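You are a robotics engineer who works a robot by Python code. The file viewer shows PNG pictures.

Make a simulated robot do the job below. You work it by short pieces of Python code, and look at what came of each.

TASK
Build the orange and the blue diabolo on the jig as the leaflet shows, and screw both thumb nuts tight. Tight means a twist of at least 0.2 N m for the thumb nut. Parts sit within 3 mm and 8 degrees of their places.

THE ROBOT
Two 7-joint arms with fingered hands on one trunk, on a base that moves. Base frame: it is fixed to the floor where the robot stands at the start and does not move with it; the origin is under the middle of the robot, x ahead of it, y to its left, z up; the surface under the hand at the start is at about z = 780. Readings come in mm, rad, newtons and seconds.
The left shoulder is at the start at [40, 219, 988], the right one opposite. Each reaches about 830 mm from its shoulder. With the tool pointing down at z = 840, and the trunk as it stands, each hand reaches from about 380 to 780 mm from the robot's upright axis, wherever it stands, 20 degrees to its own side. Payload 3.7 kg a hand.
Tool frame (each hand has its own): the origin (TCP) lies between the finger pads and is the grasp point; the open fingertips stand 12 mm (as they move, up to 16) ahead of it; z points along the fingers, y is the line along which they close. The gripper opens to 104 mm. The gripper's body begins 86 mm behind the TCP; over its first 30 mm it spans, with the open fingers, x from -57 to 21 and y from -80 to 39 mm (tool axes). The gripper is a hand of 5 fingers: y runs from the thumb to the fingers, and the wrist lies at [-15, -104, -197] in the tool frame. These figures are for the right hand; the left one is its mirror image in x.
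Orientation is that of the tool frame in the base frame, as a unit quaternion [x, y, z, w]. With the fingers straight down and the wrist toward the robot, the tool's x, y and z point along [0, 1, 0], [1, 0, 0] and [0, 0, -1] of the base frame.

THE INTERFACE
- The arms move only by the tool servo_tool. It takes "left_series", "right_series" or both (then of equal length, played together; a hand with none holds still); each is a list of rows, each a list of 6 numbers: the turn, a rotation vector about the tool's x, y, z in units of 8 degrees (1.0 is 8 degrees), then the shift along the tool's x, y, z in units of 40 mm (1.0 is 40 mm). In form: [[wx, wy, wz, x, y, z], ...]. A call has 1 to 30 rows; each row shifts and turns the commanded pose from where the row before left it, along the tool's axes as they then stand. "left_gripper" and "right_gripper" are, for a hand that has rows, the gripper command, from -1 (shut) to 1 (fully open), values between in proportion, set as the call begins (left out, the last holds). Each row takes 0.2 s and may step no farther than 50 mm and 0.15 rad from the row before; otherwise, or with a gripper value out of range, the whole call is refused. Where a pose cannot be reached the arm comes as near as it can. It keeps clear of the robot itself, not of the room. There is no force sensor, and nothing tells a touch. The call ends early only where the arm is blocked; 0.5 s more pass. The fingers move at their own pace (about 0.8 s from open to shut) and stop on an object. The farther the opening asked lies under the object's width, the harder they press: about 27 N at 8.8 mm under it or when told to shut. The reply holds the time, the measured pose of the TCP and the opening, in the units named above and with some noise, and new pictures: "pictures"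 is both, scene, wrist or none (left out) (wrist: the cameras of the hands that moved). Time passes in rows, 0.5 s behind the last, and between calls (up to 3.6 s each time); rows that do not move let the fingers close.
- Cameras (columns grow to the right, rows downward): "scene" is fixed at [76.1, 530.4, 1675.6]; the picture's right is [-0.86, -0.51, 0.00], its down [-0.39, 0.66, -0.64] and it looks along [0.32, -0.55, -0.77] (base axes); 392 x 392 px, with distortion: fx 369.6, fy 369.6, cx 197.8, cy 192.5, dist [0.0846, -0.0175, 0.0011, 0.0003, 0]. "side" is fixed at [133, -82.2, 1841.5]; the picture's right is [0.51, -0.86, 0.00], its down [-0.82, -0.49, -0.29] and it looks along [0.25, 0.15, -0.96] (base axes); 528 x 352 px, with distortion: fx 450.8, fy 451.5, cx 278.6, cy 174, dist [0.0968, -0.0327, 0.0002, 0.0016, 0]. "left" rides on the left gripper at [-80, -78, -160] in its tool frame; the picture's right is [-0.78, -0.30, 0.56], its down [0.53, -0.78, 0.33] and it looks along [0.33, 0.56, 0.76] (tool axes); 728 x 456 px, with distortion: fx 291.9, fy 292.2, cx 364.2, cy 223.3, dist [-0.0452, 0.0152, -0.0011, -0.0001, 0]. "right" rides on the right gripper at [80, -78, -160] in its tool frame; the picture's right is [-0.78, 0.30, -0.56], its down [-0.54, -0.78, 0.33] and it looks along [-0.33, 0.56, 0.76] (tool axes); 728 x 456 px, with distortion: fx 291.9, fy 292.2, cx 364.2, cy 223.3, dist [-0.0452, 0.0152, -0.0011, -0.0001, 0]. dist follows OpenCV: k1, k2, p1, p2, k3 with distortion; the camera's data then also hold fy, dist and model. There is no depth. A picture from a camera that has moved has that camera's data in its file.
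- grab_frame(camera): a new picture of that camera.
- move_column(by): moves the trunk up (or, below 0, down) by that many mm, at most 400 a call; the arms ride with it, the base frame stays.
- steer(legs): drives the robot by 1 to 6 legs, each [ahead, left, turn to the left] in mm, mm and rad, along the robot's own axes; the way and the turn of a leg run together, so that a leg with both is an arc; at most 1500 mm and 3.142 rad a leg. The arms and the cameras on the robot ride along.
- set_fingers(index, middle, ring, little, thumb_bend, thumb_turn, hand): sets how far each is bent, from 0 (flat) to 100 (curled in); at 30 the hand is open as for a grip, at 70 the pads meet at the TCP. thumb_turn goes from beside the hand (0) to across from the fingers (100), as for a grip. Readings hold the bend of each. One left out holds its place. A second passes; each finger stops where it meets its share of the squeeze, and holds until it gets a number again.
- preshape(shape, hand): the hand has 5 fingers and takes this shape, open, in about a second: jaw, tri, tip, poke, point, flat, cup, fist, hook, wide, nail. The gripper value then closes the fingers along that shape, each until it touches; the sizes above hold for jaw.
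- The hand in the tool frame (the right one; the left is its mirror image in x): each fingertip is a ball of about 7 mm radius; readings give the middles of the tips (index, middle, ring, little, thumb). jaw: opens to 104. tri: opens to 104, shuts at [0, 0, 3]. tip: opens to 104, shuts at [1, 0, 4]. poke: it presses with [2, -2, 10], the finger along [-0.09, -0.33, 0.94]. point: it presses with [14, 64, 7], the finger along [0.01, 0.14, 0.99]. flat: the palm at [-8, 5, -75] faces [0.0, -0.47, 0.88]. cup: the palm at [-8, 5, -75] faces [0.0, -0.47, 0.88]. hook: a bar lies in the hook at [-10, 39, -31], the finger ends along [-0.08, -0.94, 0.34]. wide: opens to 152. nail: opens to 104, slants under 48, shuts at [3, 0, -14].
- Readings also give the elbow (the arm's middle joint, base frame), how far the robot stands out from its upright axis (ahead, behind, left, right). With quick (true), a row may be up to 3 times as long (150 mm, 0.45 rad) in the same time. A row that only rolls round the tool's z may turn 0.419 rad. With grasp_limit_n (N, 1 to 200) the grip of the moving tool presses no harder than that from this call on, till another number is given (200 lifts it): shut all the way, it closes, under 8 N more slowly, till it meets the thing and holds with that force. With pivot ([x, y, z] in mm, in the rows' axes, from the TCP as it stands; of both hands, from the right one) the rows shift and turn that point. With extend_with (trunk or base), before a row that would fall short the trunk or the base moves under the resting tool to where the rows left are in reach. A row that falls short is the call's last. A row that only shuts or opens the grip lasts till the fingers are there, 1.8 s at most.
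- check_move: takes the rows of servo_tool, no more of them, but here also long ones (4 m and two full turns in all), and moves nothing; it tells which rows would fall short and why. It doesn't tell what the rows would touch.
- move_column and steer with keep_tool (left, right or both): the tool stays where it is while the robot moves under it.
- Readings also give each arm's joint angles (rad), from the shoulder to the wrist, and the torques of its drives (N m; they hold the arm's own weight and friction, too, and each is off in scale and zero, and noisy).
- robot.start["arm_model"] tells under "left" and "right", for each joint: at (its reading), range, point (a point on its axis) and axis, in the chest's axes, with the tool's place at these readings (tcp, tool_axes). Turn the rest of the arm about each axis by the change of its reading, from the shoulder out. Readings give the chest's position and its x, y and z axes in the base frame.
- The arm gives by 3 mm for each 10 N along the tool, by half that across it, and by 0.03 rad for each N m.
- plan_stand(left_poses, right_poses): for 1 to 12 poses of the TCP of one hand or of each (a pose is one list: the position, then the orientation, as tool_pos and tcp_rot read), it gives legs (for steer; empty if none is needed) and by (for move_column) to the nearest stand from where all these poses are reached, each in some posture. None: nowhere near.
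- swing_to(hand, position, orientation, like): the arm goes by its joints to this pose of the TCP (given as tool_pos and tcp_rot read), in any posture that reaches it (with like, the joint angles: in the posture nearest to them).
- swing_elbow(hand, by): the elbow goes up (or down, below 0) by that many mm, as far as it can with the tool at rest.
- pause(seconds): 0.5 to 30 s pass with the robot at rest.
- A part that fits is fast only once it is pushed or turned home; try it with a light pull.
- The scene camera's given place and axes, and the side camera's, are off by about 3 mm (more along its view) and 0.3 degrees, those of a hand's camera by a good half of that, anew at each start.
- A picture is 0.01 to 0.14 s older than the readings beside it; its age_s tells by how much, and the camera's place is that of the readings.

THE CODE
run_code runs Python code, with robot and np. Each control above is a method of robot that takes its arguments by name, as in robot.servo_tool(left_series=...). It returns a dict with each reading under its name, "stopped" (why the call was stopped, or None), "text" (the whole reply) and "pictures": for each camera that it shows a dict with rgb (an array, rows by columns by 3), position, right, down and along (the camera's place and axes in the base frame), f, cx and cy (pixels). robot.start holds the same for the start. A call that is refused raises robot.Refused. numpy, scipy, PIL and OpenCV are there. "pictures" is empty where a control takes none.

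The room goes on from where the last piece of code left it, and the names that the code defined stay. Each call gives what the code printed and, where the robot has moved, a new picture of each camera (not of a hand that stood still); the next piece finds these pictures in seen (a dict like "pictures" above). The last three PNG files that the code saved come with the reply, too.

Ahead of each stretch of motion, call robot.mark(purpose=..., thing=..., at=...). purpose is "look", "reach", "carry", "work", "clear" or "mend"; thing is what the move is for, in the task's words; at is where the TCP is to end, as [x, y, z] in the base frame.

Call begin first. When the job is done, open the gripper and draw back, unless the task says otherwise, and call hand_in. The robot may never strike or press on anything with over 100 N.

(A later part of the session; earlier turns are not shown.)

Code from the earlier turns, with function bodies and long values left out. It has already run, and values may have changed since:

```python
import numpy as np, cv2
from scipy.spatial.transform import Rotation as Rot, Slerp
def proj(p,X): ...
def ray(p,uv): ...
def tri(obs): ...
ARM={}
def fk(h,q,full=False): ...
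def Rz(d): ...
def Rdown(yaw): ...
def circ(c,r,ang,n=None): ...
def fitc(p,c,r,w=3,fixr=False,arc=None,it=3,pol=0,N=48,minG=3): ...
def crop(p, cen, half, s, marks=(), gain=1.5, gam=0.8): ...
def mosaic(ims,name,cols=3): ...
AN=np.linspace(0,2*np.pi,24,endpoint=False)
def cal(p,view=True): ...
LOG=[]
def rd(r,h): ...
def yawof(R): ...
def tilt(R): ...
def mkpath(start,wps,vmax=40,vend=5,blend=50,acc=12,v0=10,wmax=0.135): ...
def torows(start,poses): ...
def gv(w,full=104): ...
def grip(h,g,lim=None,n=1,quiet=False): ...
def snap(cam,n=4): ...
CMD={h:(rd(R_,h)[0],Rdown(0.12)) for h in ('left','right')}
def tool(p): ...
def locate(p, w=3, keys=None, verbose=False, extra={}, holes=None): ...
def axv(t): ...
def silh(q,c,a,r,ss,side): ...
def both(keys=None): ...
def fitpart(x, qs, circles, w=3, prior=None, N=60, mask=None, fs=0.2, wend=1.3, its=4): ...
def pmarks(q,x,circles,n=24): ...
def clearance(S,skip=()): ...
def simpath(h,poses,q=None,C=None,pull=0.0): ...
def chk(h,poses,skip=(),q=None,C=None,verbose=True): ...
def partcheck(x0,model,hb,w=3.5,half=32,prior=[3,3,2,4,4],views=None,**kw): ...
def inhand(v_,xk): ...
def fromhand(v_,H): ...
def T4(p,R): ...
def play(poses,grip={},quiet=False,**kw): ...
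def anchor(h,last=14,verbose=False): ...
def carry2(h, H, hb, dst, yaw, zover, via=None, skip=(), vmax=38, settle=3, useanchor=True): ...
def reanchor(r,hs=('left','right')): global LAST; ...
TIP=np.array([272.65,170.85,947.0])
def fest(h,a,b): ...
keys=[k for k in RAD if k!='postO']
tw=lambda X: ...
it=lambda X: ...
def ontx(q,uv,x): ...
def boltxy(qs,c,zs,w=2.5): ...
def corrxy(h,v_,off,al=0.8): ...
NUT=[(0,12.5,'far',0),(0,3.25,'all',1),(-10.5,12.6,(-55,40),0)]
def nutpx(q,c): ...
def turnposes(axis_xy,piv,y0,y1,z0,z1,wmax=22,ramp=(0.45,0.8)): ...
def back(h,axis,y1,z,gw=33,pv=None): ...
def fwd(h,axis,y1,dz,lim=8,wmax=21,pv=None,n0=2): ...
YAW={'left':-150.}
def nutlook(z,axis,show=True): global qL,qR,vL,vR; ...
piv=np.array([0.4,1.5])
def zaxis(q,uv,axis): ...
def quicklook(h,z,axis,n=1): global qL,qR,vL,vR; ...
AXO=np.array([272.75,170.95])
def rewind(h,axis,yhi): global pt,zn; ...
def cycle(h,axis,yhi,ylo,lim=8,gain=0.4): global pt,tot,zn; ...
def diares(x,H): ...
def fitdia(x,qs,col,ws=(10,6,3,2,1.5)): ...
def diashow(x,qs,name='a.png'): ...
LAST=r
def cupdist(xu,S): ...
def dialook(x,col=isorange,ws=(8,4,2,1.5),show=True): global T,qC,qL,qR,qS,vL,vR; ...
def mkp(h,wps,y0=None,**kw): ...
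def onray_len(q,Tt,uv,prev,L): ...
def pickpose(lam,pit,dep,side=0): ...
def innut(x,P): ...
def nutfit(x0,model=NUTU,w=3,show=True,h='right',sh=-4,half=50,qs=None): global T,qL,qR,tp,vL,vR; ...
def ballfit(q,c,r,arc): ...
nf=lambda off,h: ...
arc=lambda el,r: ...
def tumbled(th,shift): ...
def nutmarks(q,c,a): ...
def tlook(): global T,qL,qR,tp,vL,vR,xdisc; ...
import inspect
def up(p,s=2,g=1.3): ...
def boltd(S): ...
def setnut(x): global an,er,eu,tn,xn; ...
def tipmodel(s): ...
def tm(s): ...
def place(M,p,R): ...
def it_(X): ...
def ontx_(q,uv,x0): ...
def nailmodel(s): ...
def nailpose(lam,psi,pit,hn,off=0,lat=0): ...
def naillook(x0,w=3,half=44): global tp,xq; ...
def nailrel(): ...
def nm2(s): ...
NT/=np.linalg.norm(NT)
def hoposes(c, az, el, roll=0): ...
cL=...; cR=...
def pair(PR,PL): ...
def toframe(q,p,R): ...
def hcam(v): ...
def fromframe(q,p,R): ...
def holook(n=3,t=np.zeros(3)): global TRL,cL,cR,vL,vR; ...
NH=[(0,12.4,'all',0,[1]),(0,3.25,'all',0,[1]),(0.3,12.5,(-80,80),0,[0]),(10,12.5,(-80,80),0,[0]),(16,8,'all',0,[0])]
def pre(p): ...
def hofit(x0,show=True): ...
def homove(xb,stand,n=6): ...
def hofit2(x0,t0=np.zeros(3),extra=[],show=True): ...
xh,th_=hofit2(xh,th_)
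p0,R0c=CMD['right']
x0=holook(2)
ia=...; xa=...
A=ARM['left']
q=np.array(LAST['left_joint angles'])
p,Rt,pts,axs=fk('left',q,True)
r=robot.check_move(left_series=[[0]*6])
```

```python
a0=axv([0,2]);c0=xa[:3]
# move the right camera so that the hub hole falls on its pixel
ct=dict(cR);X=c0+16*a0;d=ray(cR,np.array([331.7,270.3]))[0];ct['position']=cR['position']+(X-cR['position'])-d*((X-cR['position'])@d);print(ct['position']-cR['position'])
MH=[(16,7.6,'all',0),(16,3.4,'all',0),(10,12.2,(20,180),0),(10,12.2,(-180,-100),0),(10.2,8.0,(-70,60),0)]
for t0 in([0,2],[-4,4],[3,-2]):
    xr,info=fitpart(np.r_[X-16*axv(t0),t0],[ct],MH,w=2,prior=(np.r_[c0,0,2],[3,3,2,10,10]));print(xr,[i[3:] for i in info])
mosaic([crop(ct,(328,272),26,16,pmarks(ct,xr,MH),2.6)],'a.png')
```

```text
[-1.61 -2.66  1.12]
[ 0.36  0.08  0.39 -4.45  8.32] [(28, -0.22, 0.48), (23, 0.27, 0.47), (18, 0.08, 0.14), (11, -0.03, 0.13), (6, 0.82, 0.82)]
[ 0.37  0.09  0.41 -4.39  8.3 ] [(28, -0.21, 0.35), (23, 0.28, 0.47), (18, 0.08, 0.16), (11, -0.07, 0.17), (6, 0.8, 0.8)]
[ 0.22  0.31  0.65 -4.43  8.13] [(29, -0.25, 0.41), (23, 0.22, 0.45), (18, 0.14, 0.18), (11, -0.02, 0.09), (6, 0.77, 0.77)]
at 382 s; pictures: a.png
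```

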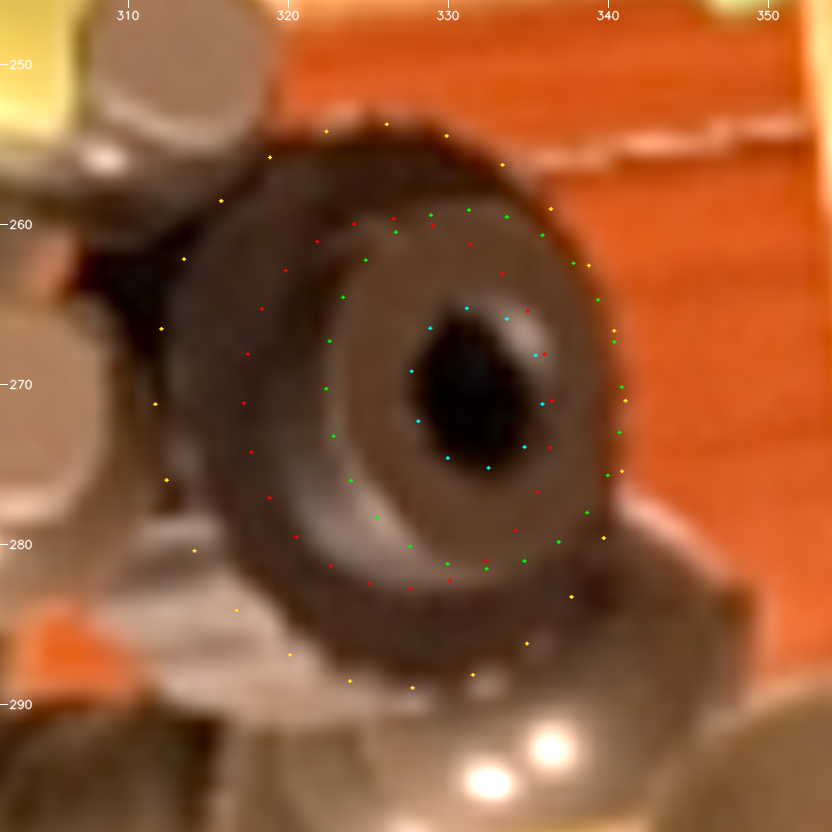

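```python
Hn=(np.array([0.6,-0.2,-2.5]),-axv([-3.7,4.5]))
R1=Rdown(-2);R1=Rot.align_vectors([[0,0,1.]],[R1@Hn[1]])[0].as_matrix()@R1
p1=np.array([272.5,171.2,947+7.0])-R1@(Hn[0]-16*Hn[1]);print(p1,tilt(R1))
p0,R0c=CMD['left']
PL=mkpath(CMD['left'],[(p0-R0c[:,2]*30,R0c,25),(np.r_[p1[:2],1045],R1,45),(p1+[0,0,2],R1)],vmax=32,wmax=0.11,acc=9,v0=8,vend=3)+[(p1+[0,0,1],R1),(p1,R1)]
PR0=mkpath(CMD['right'],[(np.array([385,-70,1025.]),Rot.from_rotvec(0.5*Rot.from_matrix(Rdown(48)@CMD['right'][1].T).as_rotvec()).as_matrix()@CMD['right'][1],60),(np.array([352,22,970.]),48)],vmax=32,wmax=0.12,acc=9,v0=8,vend=4)
print(len(PL),len(PR0))
n=max(len(PL),len(PR0)+3);PRf=[CMD['right']]*(n-len(PR0))+PR0;PLf=PL+[PL[-1]]*(n-len(PL))
pair(PRf,PLf)
for h,P in(('right',PRf),('left',PLf)):
    rows=np.array(torows(CMD[h],P));print(h,np.linalg.norm(rows[:,:3],axis=1).max()*np.radians(8),np.linalg.norm(rows[:,3:],axis=1).max()*40)
```

```text
[272.49 170.76 967.46] [-4.35  3.84]
20 22
0 R [ 392.  -71. 1015.] 0 0.5 48 table elb [  86. -441.  899.] | L [ 397.  -37. 1042.] 0 0.69 61 O | arms 100
1 R [ 392.  -71. 1015.] 0 0.5 48 table elb [  86. -441.  899.] | L [ 394.  -19. 1051.] 0 0.66 76 O | arms 119
2 R [ 392.  -71. 1015.] 0 0.5 48 table elb [  86. -441.  899.] | L [ 385.   -2. 1051.] 0 0.58 85 O | arms 132
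3 R [ 392.  -71. 1016.] 0 0.52 51 table elb [  89. -440.  900.] | L [ 374.   14. 1051.] 0 0.45 85 O | arms 144
4 R [ 391.  -71. 1016.] 0 0.55 55 table elb [  96. -438.  902.] | L [ 364.   30. 1050.] 0 0.31 79 O | arms 157
5 R [ 391.  -71. 1017.] 0 0.59 39 table elb [ 105. -434.  905.] | L [ 353.   46. 1050.] 0 0.27 78 O | arms 168
6 R [ 390.  -71. 1018.] 0 0.64 45 table elb [ 117. -430.  909.] | L [ 343.   62. 1049.] 0 0.21 79 O | arms 181
7 R [ 389.  -71. 1019.] 0 0.68 52 table elb [ 128. -425.  913.] | L [ 332.   79. 1048.] 0 0.15 83 O | arms 194
8 R [ 388.  -71. 1020.] 0 0.72 31 table elb [ 139. -420.  919.] | L [ 322.   95. 1048.] 0 0.11 86 O | arms 207
9 R [ 388.  -71. 1021.] 0 0.76 37 table elb [ 150. -414.  925.] | L [ 311.  111. 1047.] 0 0.07 90 O | arms 218
10 R [ 387.  -70. 1023.] 0 0.79 45 table elb [ 161. -409.  933.] | L [ 301.  127. 1047.] 0 0.04 93 O | arms 228
11 R [ 386.  -70. 1023.] 0 0.75 52 table elb [ 170. -403.  940.] | L [ 290.  143. 1046.] 0 0.02 96 O | arms 238
12 R [ 384.  -67. 1022.] 0 0.69 60 table elb [ 180. -396.  948.] | L [ 280.  159. 1042.] 0 0.01 93 O | arms 246
13 R [ 382.  -61. 1019.] 0 0.64 69 table elb [ 190. -389.  957.] | L [ 273.  170. 1023.] 0 0.02 72 O | arms 237
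14 R [ 379.  -53. 1015.] 0 0.59 77 table elb [ 199. -381.  965.] | L [ 272.  171. 1002.] 0 0.05 51 O | arms 213
15 R [ 375.  -43. 1009.] 0 0.56 85 table elb [ 208. -373.  973.] | L [272. 171. 986.] 0 0.07 35 O | arms 189
16 R [ 372.  -33. 1003.] 0 0.53 93 table elb [ 216. -364.  981.] | L [272. 171. 975.] 0 0.09 25 O | arms 164
17 R [368. -24. 997.] 0 0.51 100 table elb [ 223. -356.  988.] | L [272. 171. 969.] 0 0.11 19 O | arms 139
18 R [365. -14. 991.] 0 0.48 108 table elb [ 230. -347.  996.] | L [272. 171. 968.] 0 0.12 18 O | arms 112
19 R [361.  -4. 986.] 0 0.46 112 table elb [ 235. -338. 1003.] | L [272. 171. 967.] 0 0.13 17 O | arms 86
20 R [358.   4. 981.] 0 0.44 116 table elb [ 240. -331. 1009.] | L [272. 171. 967.] 0 0.14 17 O | arms 63
21 R [356.  11. 976.] 0 0.42 119 table elb [ 243. -325. 1013.] | L [272. 171. 967.] 0 0.15 17 O | arms 46
22 R [354.  16. 973.] 0 0.41 113 O elb [ 246. -321. 1017.] | L [272. 171. 967.] 0 0.16 17 O | arms 32
23 R [353.  20. 971.] 0 0.41 107 O elb [ 247. -318. 1020.] | L [272. 171. 967.] 0 0.17 17 O | arms 23
24 R [352.  22. 970.] 0 0.4 103 O elb [ 248. -316. 1021.] | L [272. 171. 967.] 0 0.18 17 O | arms 18
right 0.12098563633324048 11.934785813296685
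left 0.11824751237682209 23.549775613363355
at 382 s; pictures: none, as the robot has not moved
```

```python
print([s[0].round(2).tolist() for s in simpath('left',PL)][::3])
for via in([(np.array([345,70,1060.]),-55,60)],[(np.array([340,90,1060.]),-70,60)]):
    PL=mkpath(CMD['left'],[(p0-R0c[:,2]*30,R0c,25)]+via+[(np.r_[p1[:2],1045],R1,45),(p1+[0,0,2],R1)],vmax=32,wmax=0.12,acc=9,v0=8,vend=3)+[(p1+[0,0,1],R1),(p1,R1)]
    S_=simpath('left',PL);print(len(PL),min(s[2] for s in S_),[s[0].round(2).tolist() for s in S_][::3])
```

```text
[[1.76, 0.62, -1.52, 1.82, 1.95, -0.19, 0.31], [2.43, 0.66, -2.12, 2.01, 1.66, -0.06, 0.98], [2.76, 0.64, -2.23, 2.13, 1.76, -0.38, 1.12], [2.9, 0.61, -2.18, 2.14, 1.96, -0.8, 1.12], [2.95, 0.56, -2.15, 2.09, 2.12, -1.16, 1.14], [2.89, 0.55, -2.18, 2.22, 2.01, -1.13, 1.3], [2.85, 0.56, -2.17, 2.26, 1.95, -1.12, 1.37]]
24 0.24858789648310964 [[1.76, 0.62, -1.52, 1.82, 1.95, -0.18, 0.31], [1.91, 0.67, -1.5, 1.81, 2.0, -0.51, 0.33], [2.09, 0.63, -1.52, 1.76, 2.03, -0.87, 0.33], [2.26, 0.57, -1.57, 1.74, 2.02, -1.17, 0.38], [2.44, 0.62, -1.66, 1.9, 1.94, -1.29, 0.77], [2.57, 0.65, -1.72, 2.02, 1.93, -1.44, 1.12], [2.57, 0.67, -1.79, 2.18, 1.88, -1.46, 1.39], [2.52, 0.68, -1.81, 2.26, 1.8, -1.42, 1.46]]
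26 0.24858540214666602 [[1.76, 0.62, -1.52, 1.82, 1.95, -0.19, 0.31], [1.81, 0.66, -1.38, 1.77, 2.08, -0.6, 0.19], [1.95, 0.63, -1.38, 1.69, 2.13, -0.96, 0.11], [2.09, 0.6, -1.41, 1.67, 2.1, -1.25, 0.05], [2.27, 0.67, -1.5, 1.86, 1.97, -1.31, 0.46], [2.4, 0.69, -1.58, 1.98, 1.9, -1.41, 0.87], [2.51, 0.67, -1.64, 2.05, 1.9, -1.56, 1.23], [2.47, 0.69, -1.71, 2.22, 1.81, -1.51, 1.44], [2.44, 0.69, -1.72, 2.26, 1.77, -1.49, 1.48]]
at 382 s; pictures: none, as the robot has not moved
```

```python
PL=mkpath(CMD['left'],[(p0-R0c[:,2]*30,R0c,25),(np.array([342,80,1060.]),-62,60),(np.r_[p1[:2],1045],R1,45),(p1+[0,0,2],R1)],vmax=32,wmax=0.12,acc=9,v0=8,vend=3)+[(p1+[0,0,1],R1),(p1,R1)]
PR0=mkpath(CMD['right'],[(np.array([385,-70,1025.]),Rot.from_rotvec(0.5*Rot.from_matrix(Rdown(48)@CMD['right'][1].T).as_rotvec()).as_matrix()@CMD['right'][1],60),(np.array([356,12,970.]),48)],vmax=32,wmax=0.12,acc=9,v0=8,vend=4)
n=max(len(PL),len(PR0)+3);PRf=[CMD['right']]*(n-len(PR0))+PR0;PLf=PL+[PL[-1]]*(n-len(PL))
def pairmin(PR,PL,skip=()):
    sR=simpath('right',PR);sL=simpath('left',PL)
    d=min((np.linalg.norm(a[3][:,None,:3]-b[3][None,:,:3],axis=2)-a[3][:,None,3]-b[3][None,:,3]).min() for a,b in zip(sR,sL))
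    cR=min(clearance(a[3],skip)[0] for a in sR);cL=min(clearance(b[3],skip)[0] for b in sL)
    st=[max(np.linalg.norm(np.array(torows(CMD[h],P))[:,:3],axis=1))*np.radians(8) for h,P in(('right',PR),('left',PL))]
    print('rows',len(PR),'arms %.0f'%d,'R',round(cR[0]),cR[1],'L',round(cL[0]),cL[1],'margins %.2f %.2f'%(min(s[2] for s in sR),min(s[2] for s in sL)),'ik %.1f'%max(s[1] for s in sR+sL),'steps',np.round(st,3))
    return min(d,cR[0],cL[0]),max(st)
c_,st_=pairmin(PRf,PLf)
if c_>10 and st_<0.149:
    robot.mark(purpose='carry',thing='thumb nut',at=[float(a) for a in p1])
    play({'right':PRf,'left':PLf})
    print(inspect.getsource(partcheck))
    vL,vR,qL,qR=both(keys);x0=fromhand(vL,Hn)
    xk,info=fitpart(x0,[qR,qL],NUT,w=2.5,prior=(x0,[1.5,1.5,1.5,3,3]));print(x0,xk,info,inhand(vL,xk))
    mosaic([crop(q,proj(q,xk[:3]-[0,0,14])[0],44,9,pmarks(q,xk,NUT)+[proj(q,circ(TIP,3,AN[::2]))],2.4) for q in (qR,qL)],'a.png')
```

```text
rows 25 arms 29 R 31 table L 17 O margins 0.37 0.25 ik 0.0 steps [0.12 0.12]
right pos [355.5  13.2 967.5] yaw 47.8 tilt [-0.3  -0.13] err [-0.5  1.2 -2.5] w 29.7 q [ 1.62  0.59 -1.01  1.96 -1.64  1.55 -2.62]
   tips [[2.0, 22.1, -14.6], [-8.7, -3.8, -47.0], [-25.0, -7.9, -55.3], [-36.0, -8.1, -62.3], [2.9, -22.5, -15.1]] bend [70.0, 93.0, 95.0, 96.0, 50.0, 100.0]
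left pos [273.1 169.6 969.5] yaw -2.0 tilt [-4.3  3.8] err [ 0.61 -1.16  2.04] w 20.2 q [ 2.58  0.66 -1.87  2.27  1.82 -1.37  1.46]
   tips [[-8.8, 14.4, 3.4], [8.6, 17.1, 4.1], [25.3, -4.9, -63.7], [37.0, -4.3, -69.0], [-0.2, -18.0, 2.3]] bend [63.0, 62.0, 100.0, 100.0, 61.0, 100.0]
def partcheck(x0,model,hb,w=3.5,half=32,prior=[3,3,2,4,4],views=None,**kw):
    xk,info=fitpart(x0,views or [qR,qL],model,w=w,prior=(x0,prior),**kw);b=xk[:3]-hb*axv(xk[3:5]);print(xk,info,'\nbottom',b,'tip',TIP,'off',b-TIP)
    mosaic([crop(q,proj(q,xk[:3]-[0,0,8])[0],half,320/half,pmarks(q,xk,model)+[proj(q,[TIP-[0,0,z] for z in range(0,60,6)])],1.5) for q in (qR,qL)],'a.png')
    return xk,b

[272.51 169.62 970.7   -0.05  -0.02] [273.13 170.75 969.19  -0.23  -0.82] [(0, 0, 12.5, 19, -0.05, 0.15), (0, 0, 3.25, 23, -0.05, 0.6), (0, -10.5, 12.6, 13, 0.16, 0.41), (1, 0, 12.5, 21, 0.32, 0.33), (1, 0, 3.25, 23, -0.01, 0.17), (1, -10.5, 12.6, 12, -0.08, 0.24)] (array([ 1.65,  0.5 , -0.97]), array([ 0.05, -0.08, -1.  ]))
at 388 s; pictures: scene, right, left, side, a.png
```

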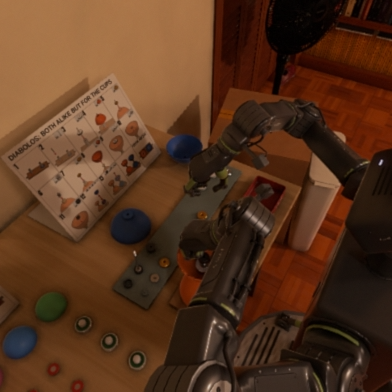

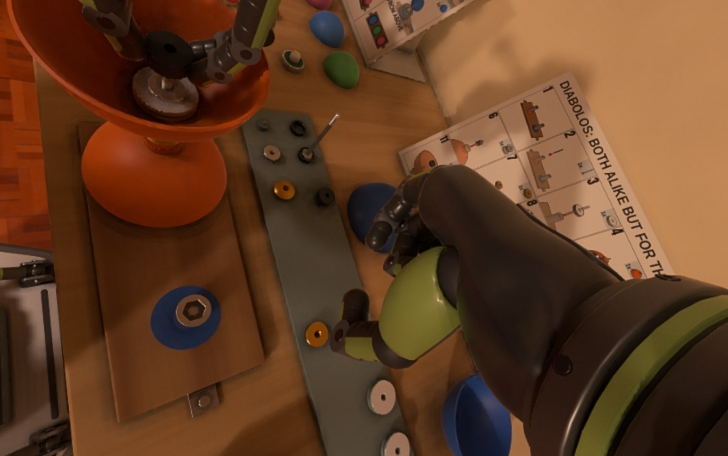

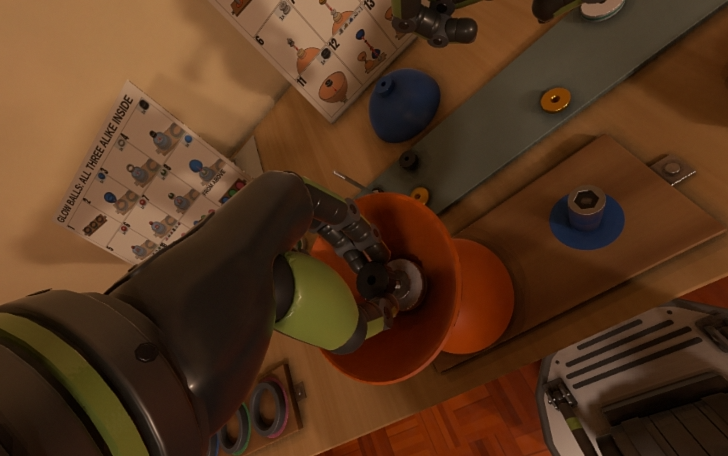

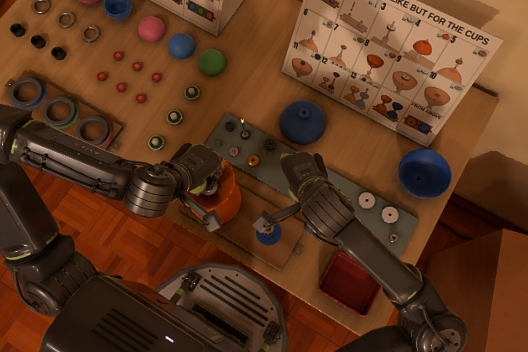

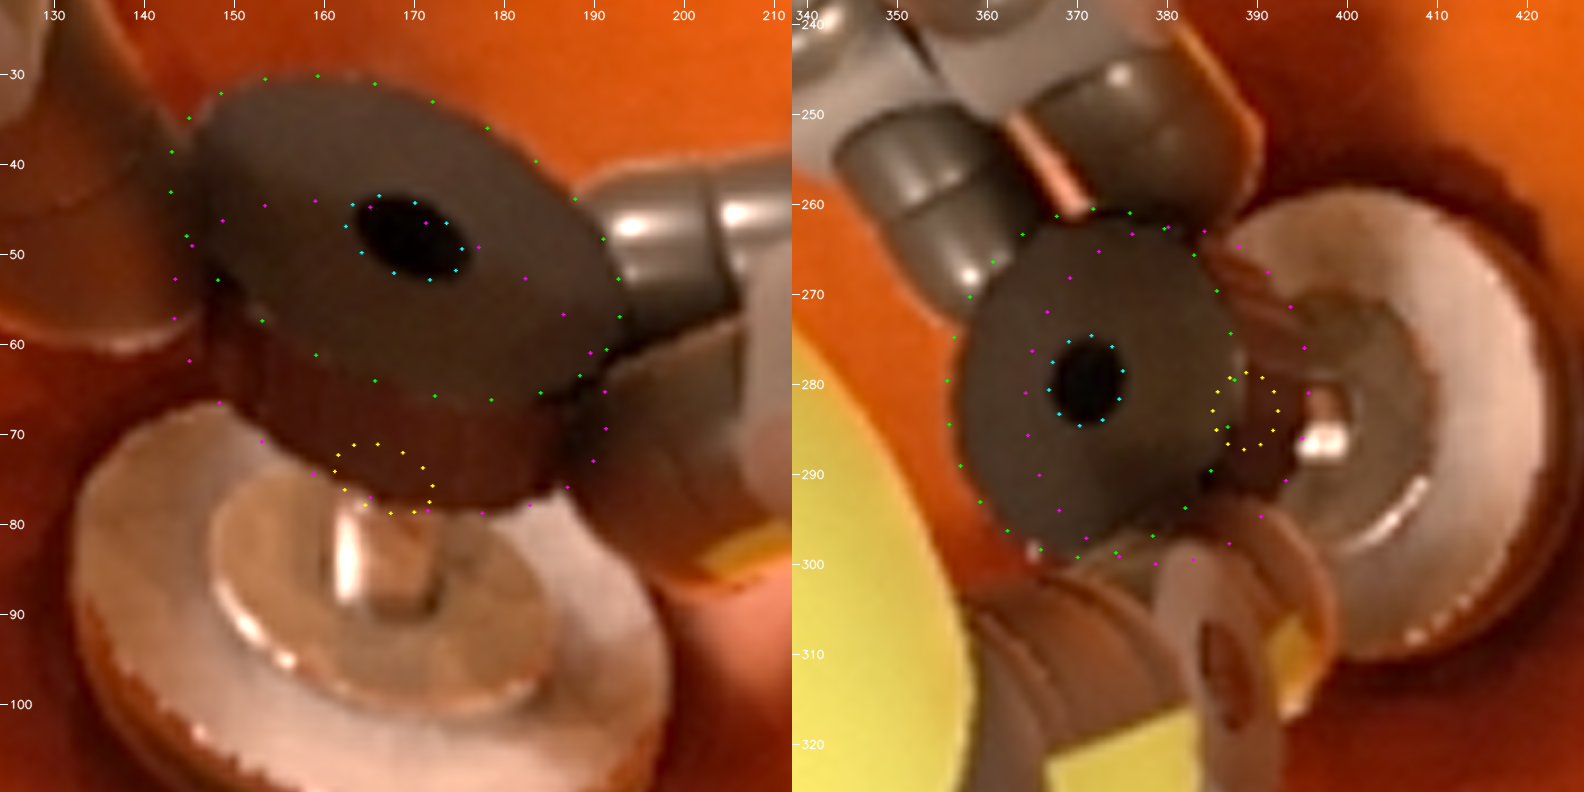

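```python
def topfit(axis,zn_,show=True):
    o=[(q,nutpx(q,np.r_[xk[:2],zn_])) for q in(qR,qL)];X,e=tri(o)
    xw0=np.r_[axis,936,0,0];xw_,iw=fitpart(xw0,[qR,qL],[(0,11,(-80,80),0)],w=2.5,prior=(xw0,[2,2,1,.5,.5]))
    xd0=np.r_[axis,934.2,0,0];xd_,i2=fitpart(xd0,[qR,qL],[(0,18.9,(-80,80),0)],w=2.5,prior=(xd0,[2,2,1,.5,.5]))
    print('nut hole',X,e.round(1),'washer',xw_[:3],iw,'disc',xd_[:3],i2)
    if show: mosaic([crop(q,proj(q,np.r_[axis,945])[0],36,11,pmarks(q,xw_,[(0,11),(0,3)])+pmarks(q,xd_,[(0,18.9)])+[proj(q,X),proj(q,np.r_[silh(q,np.r_[axis,936],np.array([0,0,1.]),3,np.arange(0,11.1,2),1),silh(q,np.r_[axis,936],np.array([0,0,1.]),3,np.arange(0,11.1,2),-1)])],2.4) for q in (qR,qL)],'a.png')
    return X,xw_,xd_
X,xw_,xd_=topfit(TIP[:2],xk[2])
```

```text
nut hole [273.52 171.24 968.56] [-0.4  0.3 -0.4 -0.3] washer [273.31 171.12 933.75] [(0, 0, 11, 19, 0.18, 0.27), (1, 0, 11, 18, 0.08, 0.3)] disc [272.38 169.71 935.16] [(0, 0, 18.9, 31, 0.11, 0.21), (1, 0, 18.9, 35, -0.2, 0.21)]
at 388 s; pictures: a.png
```

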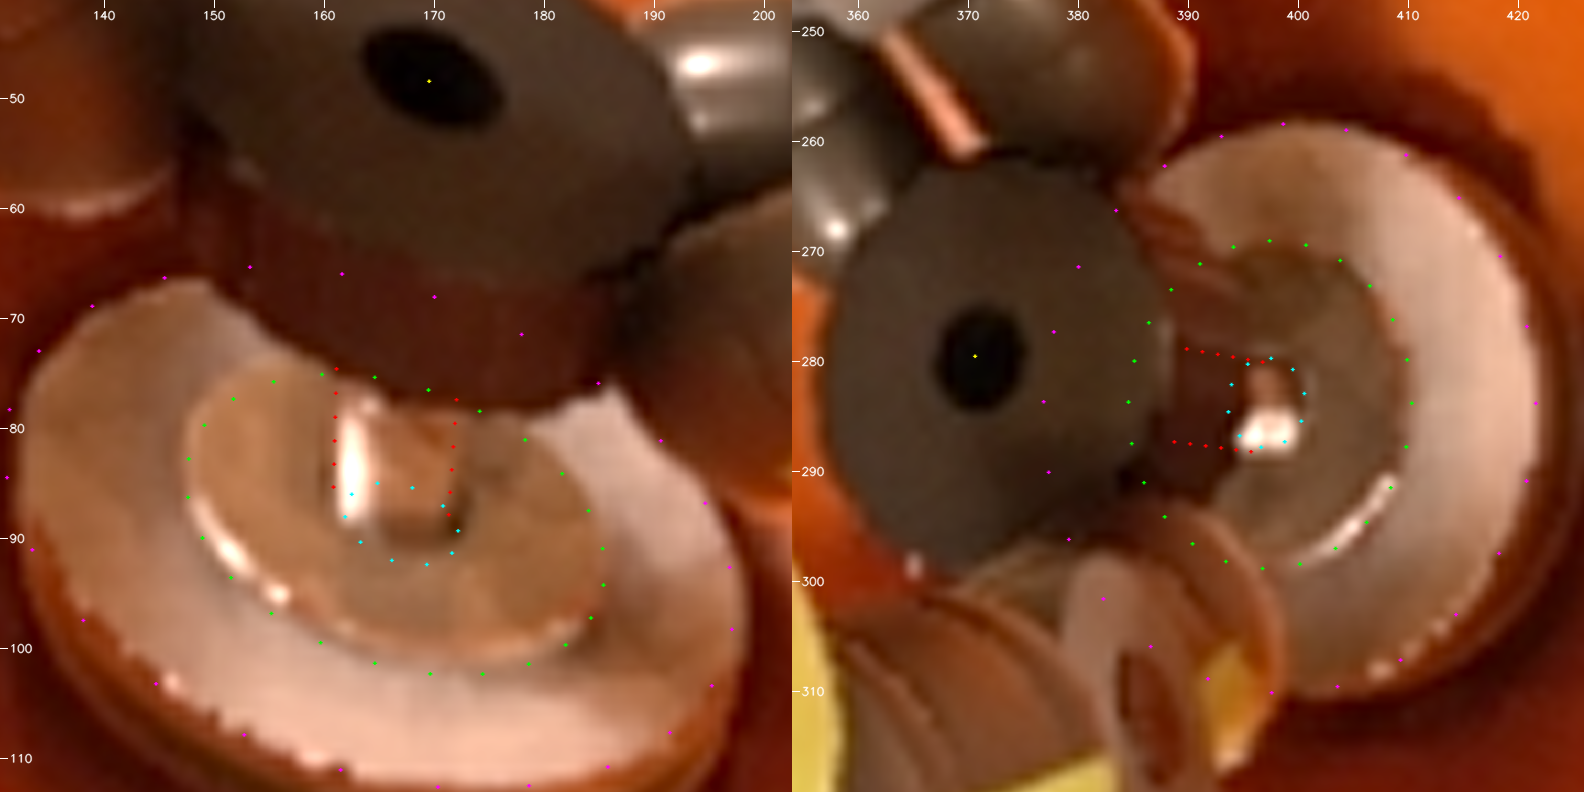

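```python
off=np.array([273.35,171.15])-TIP[:2];d=corrxy('left',vL,off,0.6);print(d,tool(vL)[0],CMD['left'][0])
p0,R0c=CMD['left'];dz=-(968.8-956.6)+0.6*(tool(vL)[0][2]-p0[2])
P=[(p0+np.r_[d*a,dz*b],R0c) for a,b in((.6,.1),(1,.24),(1,.4),(1,.55),(1,.7),(1,.85),(1,1))]
play({'left':P});print(fest('left',LOG[-2],LOG[-1]))
x,X=nutlook(956.7,TIP[:2])
```

```text
[-0.69 -1.25] [272.5  169.19 968.16] [272.49 170.76 967.46]
left pos [271.8 168.3 955.5] yaw -2.0 tilt [-4.14  3.8 ] err [ 0.01 -1.22 -0.18] w 20.3 q [ 2.56  0.65 -1.88  2.3   1.79 -1.36  1.5 ]
   tips [[-8.8, 14.4, 3.4], [8.6, 17.1, 4.1], [25.3, -4.9, -63.7], [37.0, -4.3, -69.0], [-0.2, -18.0, 2.3]] bend [64.0, 62.0, 100.0, 100.0, 61.0, 100.0]
dtq [-0.52  0.18 -0.8   1.22  0.17  0.   -0.01] F on tool [ 1.27 -1.48  2.09] Jz [ 0.29  0.09  0.23 -0.24 -0.09  0.    0.01] res [ 0.14  0.26 -0.08  0.29 -0.25  0.33  0.07]
[ 1.27 -1.48  2.09]
nut [272.31 171.39 956.19   0.36   1.28] hole [272.34 171.55 956.08] [-0.1  0.1 -0.1 -0. ] in tool [2.45 0.83 0.32] tcp [271.41 168.95 956.42] cmd [271.79 169.52 955.68]
at 390 s; pictures: scene, left, side, a.png
```

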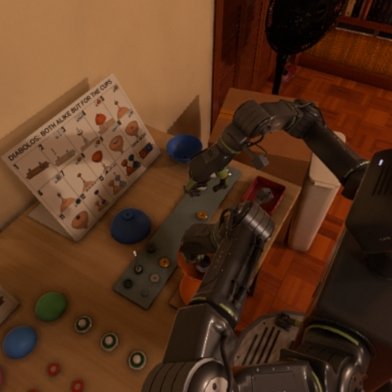

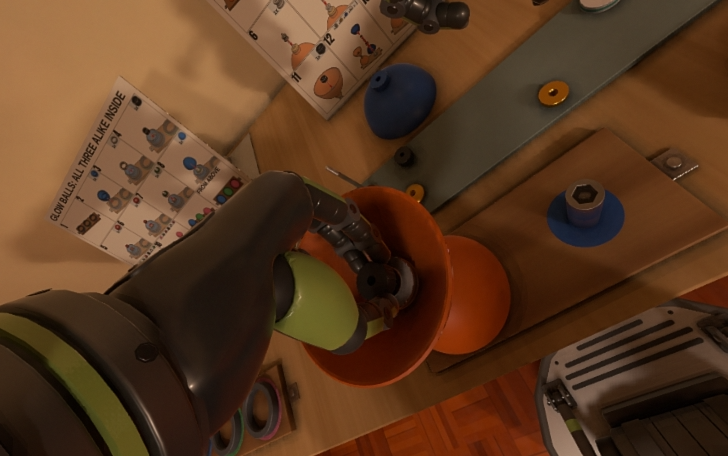

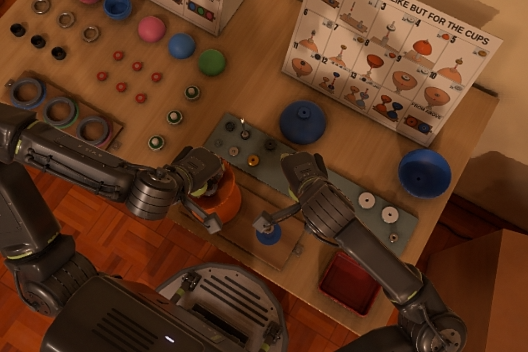

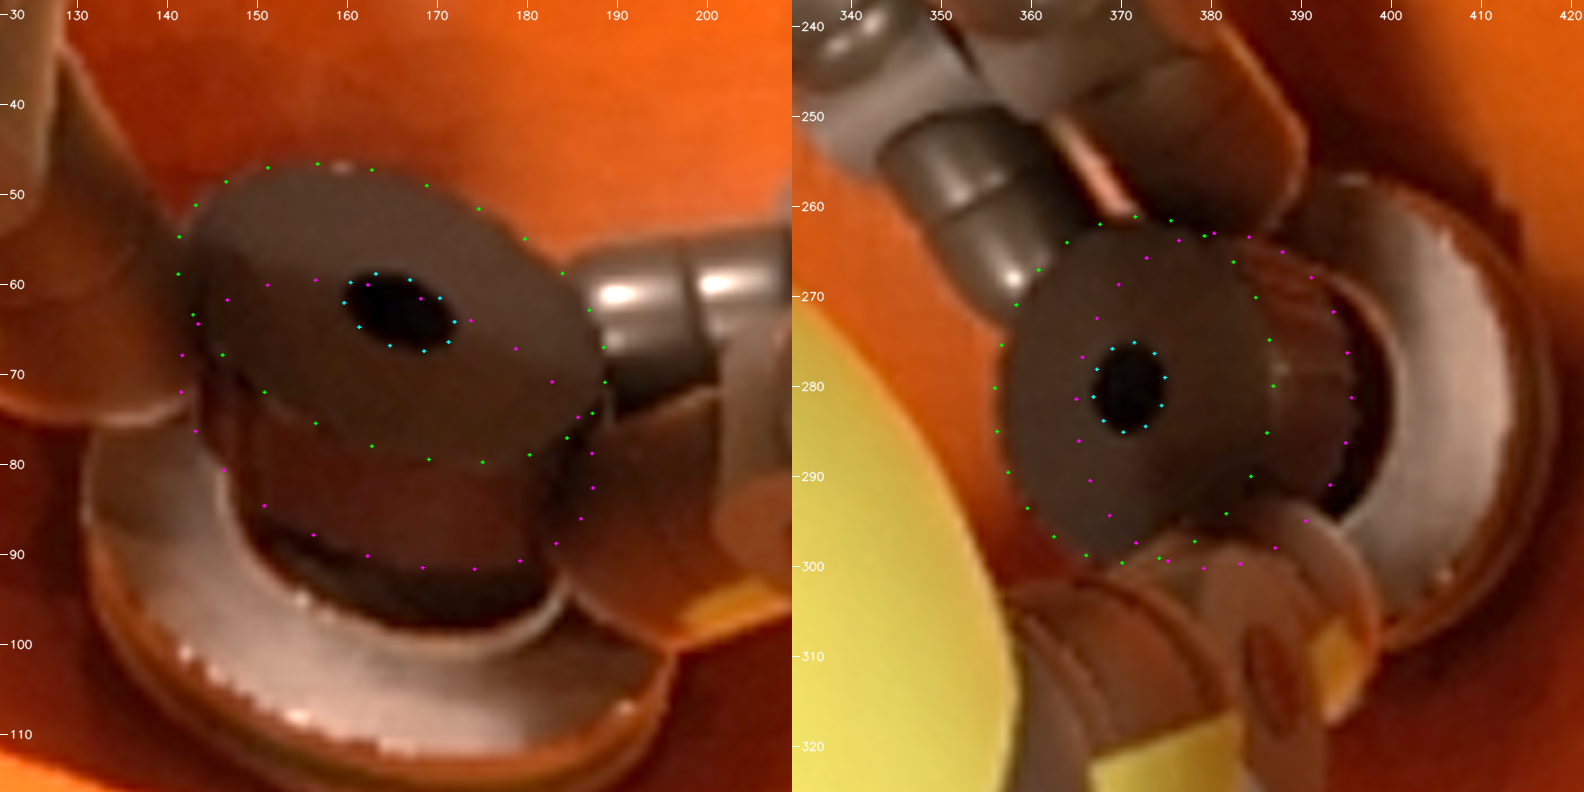

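```python
p0,R0c=CMD['left'];nt_=np.array([1.3,0.3,-1.5]);c0=p0+R0c@nt_
w=np.r_[0.4,0.75,np.ones(15),0.75,0.4];t=np.cumsum(w)/w.sum();P=[]
for a in t:
    R=Rz(-142*a)@R0c;c=c0+np.r_[np.array([0.9,0.9])*a,-min(1,3*a)*0.7-0.4*a];P.append((c-R@nt_,R))
print(np.radians(142/w.sum()));w_,sim=chk('left',P,skip=('O',))
robot.mark(purpose='work',thing='thumb nut',at=[float(a) for a in P[-1][0]])
play({'left':P});tot=142;YAW['left']=-144
print(LAST['left_joint torques'])
vR=snap('right',2);locate(vR,keys=keys);qR=cal(vR);vL=snap('left',1)
c=np.r_[TIP[:2],956];mosaic([crop(qR,proj(qR,c-[0,0,8])[0],44,9,[],2.4),crop(vL,(378,280),44,9,[],2.4)],'a.png')
```

```text
0.14325823918103747
left rows 19 ikerr 0.0 margin 0.20 {'arm': (34,), 'B': (160, 12, 43), 'b2': (165, 18, 40), 'table': (175, 18, 5)}
left pos [271.7 170.1 956.3] yaw -144.1 tilt [ 5.78 -0.52] err [-1.09 -2.72  1.72] w 19.0 q [ 1.92  0.71 -1.45  1.81  2.46 -1.62 -1.28]
   tips [[-8.8, 14.4, 3.4], [8.6, 17.1, 4.1], [25.0, -4.5, -65.3], [37.7, -5.1, -70.1], [-1.4, -17.9, 3.3]] bend [63.0, 63.0, 100.0, 100.0, 62.0, 100.0]
[12.07, 0.27, 5.04, -0.96, 0.57, 0.26, 0.08]
at 394 s; pictures: scene, left, side, a.png
```

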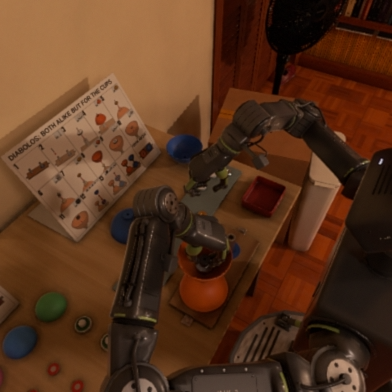

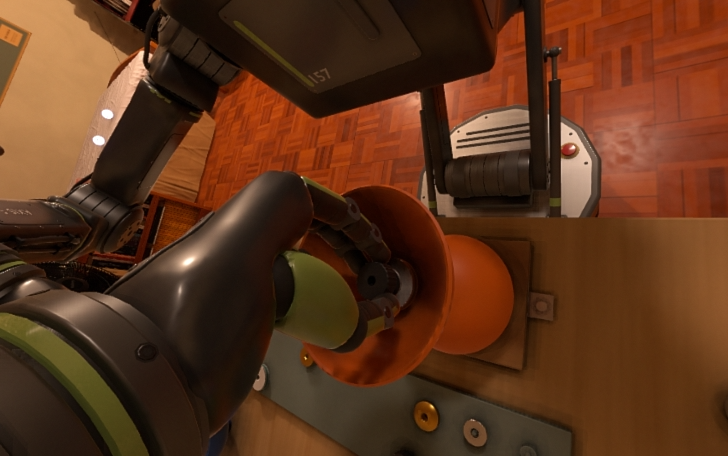

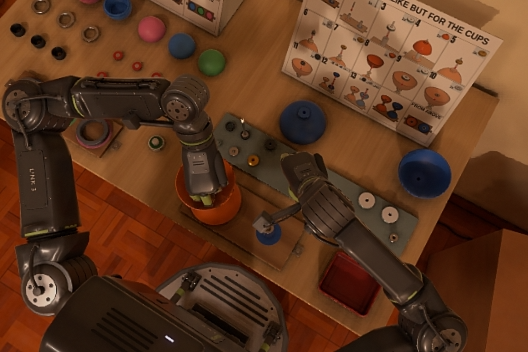

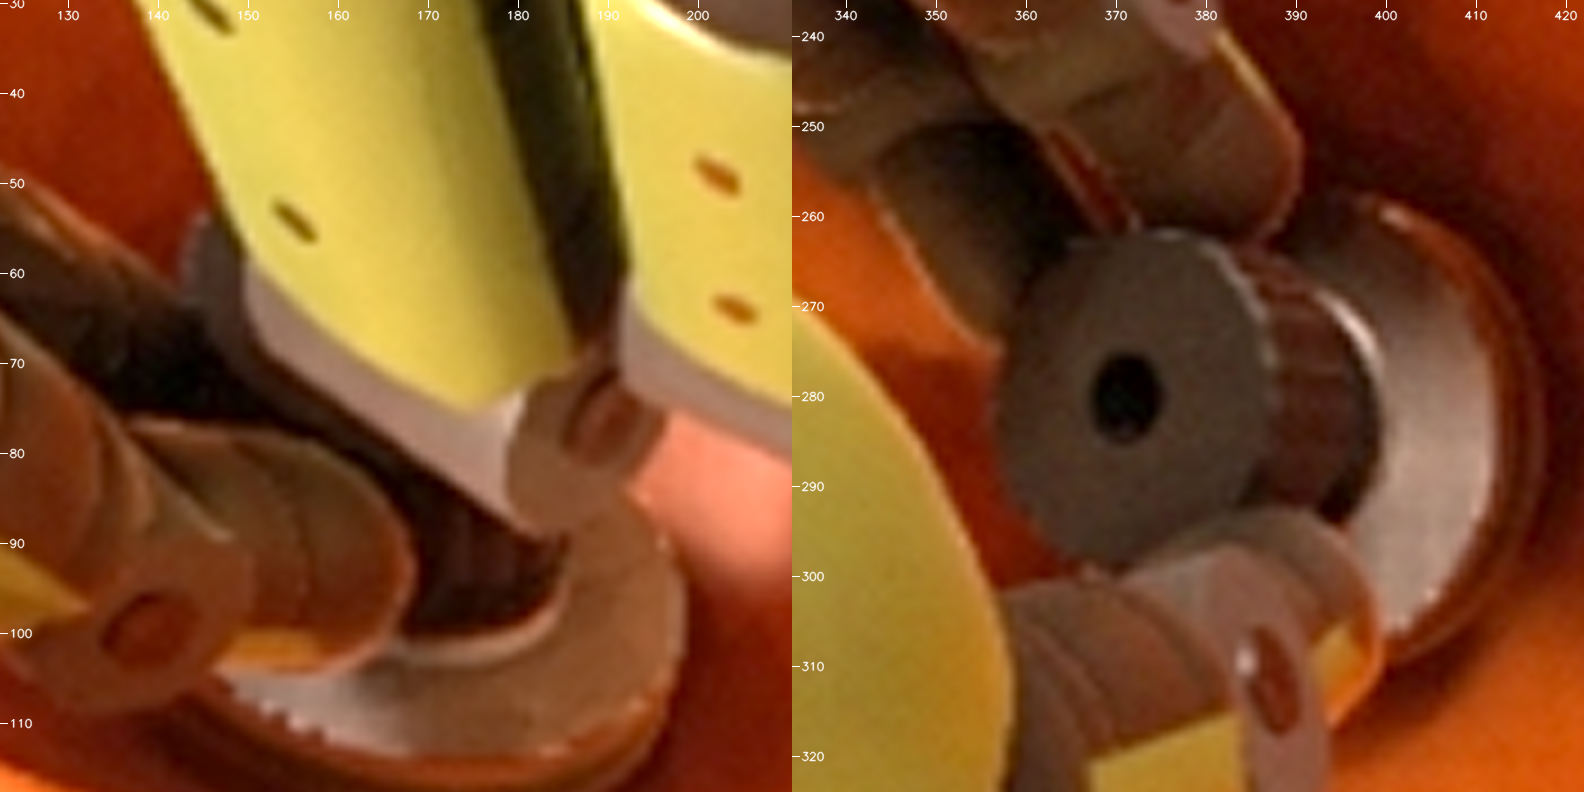

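```python
print(piv,AXO)
p0,R0c=CMD['left'];Ry=Rdown(-144);z0=956.0-2.4-0.5
pa=np.r_[AXO+[0.6,1.2],z0]-Ry@np.r_[piv,0]
P=[(p0,R0c),(pa,Ry)]+[(p+np.r_[np.array([0.5,0.9]),0],R) for p,R in turnposes(AXO,piv,-144,-2,z0,z0,wmax=23,ramp=(0.55,))]
play({'left':P},{'left':gv(33)});YAW['left']=-2
zo,uo,it_,pt=quicklook('left',955.8,AXO,2);print(zo,uo,it_,pt,CMD['left'][0])
def disclook(q,axis):
    c=fitc(q,np.r_[axis,934.2],18.9,2.5,fixr=True,arc=ARC,N=40);w_=fitc(q,np.r_[axis,936],11,2,fixr=True,arc=ARC,N=30);return c[0][:2],w_[0][:2]
d=qR['position'][:2]-AXO;az=np.degrees(np.arctan2(d[1],d[0]));ARC=(az-75,az+75)
dc,wc=disclook(qR,AXO);print(dc,wc,zaxis(qR,uo,dc),zaxis(qR,uo,wc))
mosaic([crop(q,proj(q,np.r_[AXO,948])[0],44,9,pmarks(q,np.r_[AXO,zo,0,0],NUT)+[proj(q,circ(np.r_[dc,934.2],18.9,AN))],2.4) for q in(qR,qL)],'a.png')
```

```text
[0.4 1.5] [272.75 170.95]
left pos [270.3 169.8 952.9] yaw -2.1 tilt [-0.09 -0.24] err [-1.44 -1.7  -0.2 ] w 33.6 q [ 2.58  0.71 -1.89  2.38  1.71 -1.31  1.58]
   tips [[-9.4, 24.2, 4.0], [9.1, 23.5, 4.1], [24.7, -6.9, -55.3], [35.8, -9.0, -61.0], [0.0, -24.6, 3.4]] bend [57.0, 57.0, 95.0, 96.0, 57.0, 100.0]
955.8946580008915 [167.33  64.05] [ 0.92  1.45 -1.5 ] [271.27 170.08 954.3 ] [271.74 171.5  953.1 ]
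[272.25 170.12] [273.37 171.23] 956.8313727268022 955.4997399404174
at 397 s; pictures: scene, left, side, a.png
```

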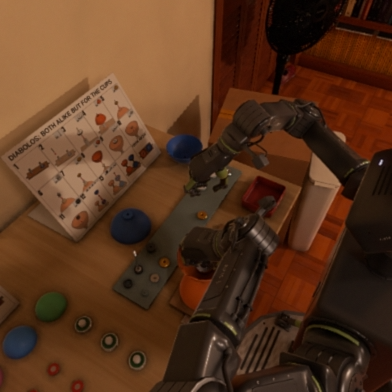

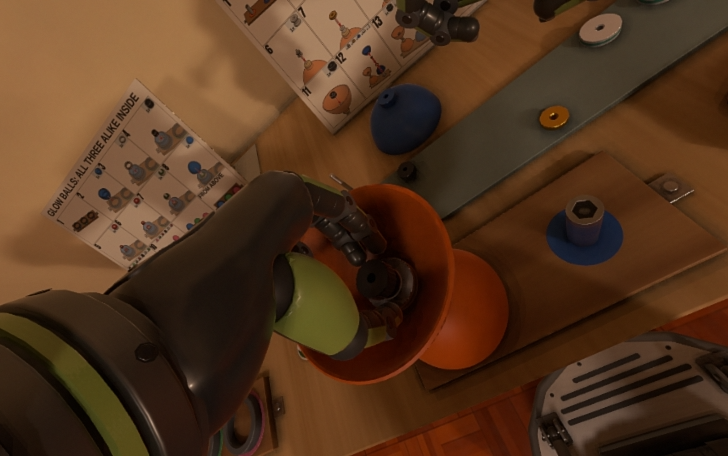

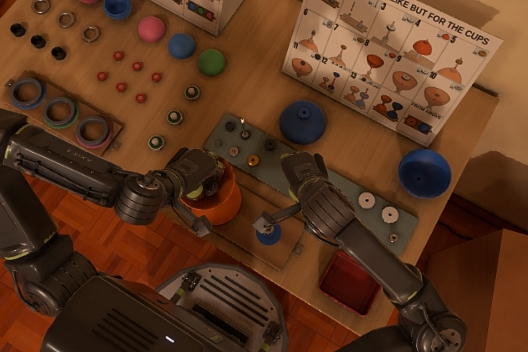

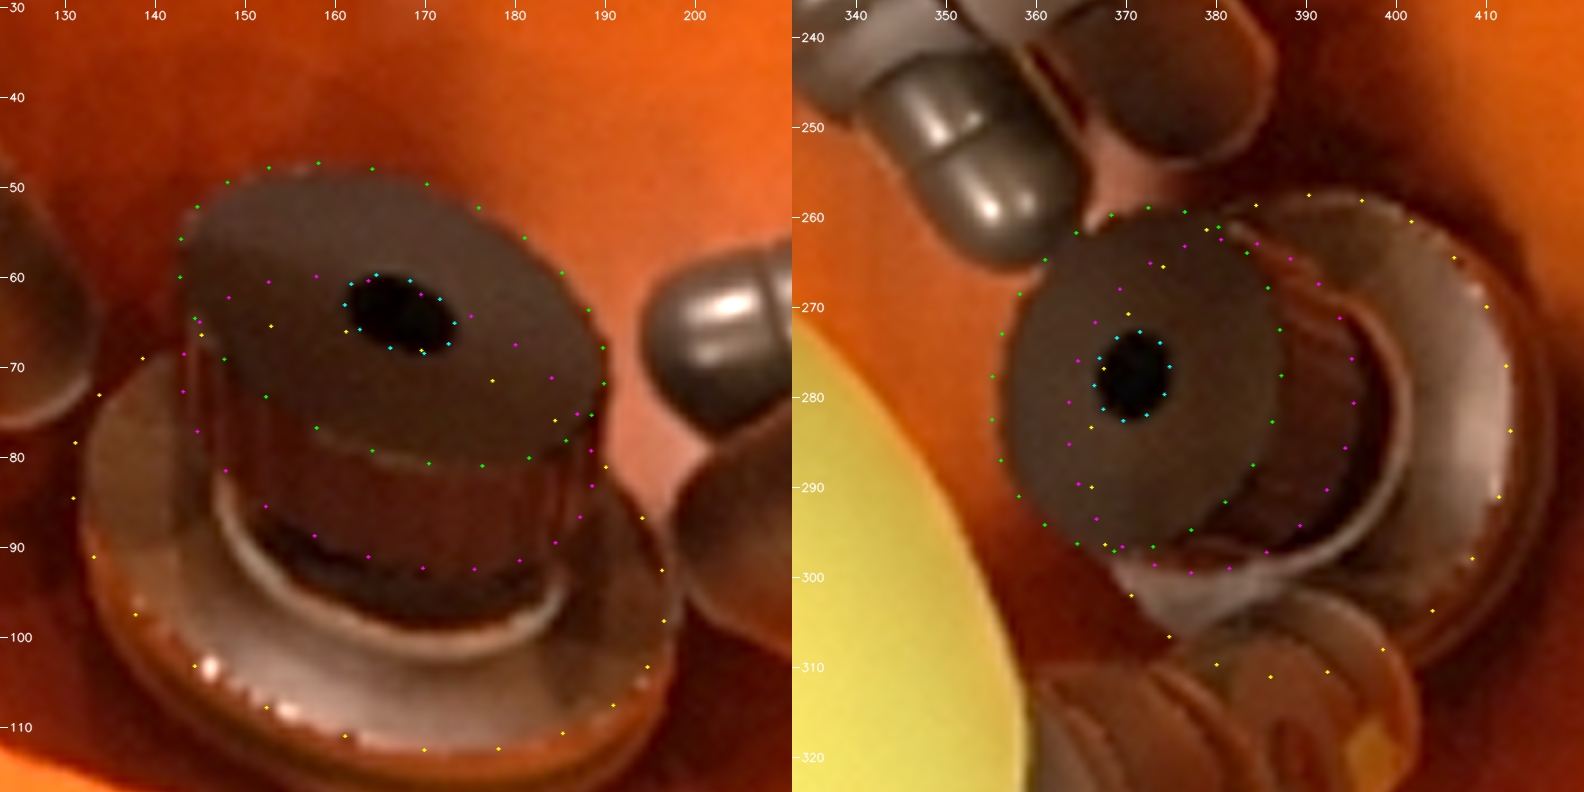

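```python
zn=zo;SL=[];ZL=[(tot,zo)]
robot.mark(purpose='work',thing='thumb nut',at=[272.5,171,952.5])
def strokes(n,axis,yhi=-2,ylo=-150,h='left'):
    for k in range(n):
        r=cycle(h,axis,yhi,ylo)
        if not 15.5<r[h+'_width']<23 or r[h+'_joint torques'][6]>0.17 or r['stopped']: print('CHECK');return False
        ZL.append((tot,rewind(h,axis,yhi)))
    return True
strokes(4,AXO)
mosaic([crop(q,proj(q,np.r_[AXO,948])[0],44,9,pmarks(q,np.r_[AXO,ZL[-1][1],0,0],NUT),2.4) for q in(qR,qL)],'a.png')
```

```text
fwd 400.5 [-1.2 -1.4  0.3] yaw -150.2 20.2 [0.55, 0.37, 0.1] tips [-9.2  9.5 -0.7] [ 16.6  17.1 -18. ] None
   tot 290 z 955.87 [167.62  64.06] in tool [ 1.37  1.27 -2.58] true-cmd [ 0.21 -0.97  0.39]
fwd 406.5 [-0.3 -1.3 -0.3] yaw -150.4 18.4 [0.34, 0.29, 0.09] tips [-9.1  8.8 -0.2] [ 15.4  15.4 -16.8] None
   tot 438 z 955.27 [167.54  64.87] in tool [ 1.99  1.43 -3.87] true-cmd [-0.   -1.59 -0.89]
fwd 412.5 [-1.   0.3  0.2] yaw -150.2 20.1 [0.58, 0.3, 0.11] tips [-9.1  9.1  0.2] [ 15.1  16.2 -18. ] None
   tot 586 z 954.97 [167.57  65.19] in tool [ 0.5   0.99 -3.37] true-cmd [ 0.5  -0.13 -0.4 ]
fwd 418.9 [-0.5 -0.8  0.3] yaw -150.5 18.5 [0.39, 0.11, 0.11] tips [-9.4  7.8  0.5] [ 13.7  15.3 -19. ] None
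   tot 734 z 954.42 [167.38  65.8 ] in tool [ 0.86  1.45 -4.2 ] true-cmd [ 0.04 -0.48 -1.22]
at 422 s; pictures: scene, left, side, a.png
```

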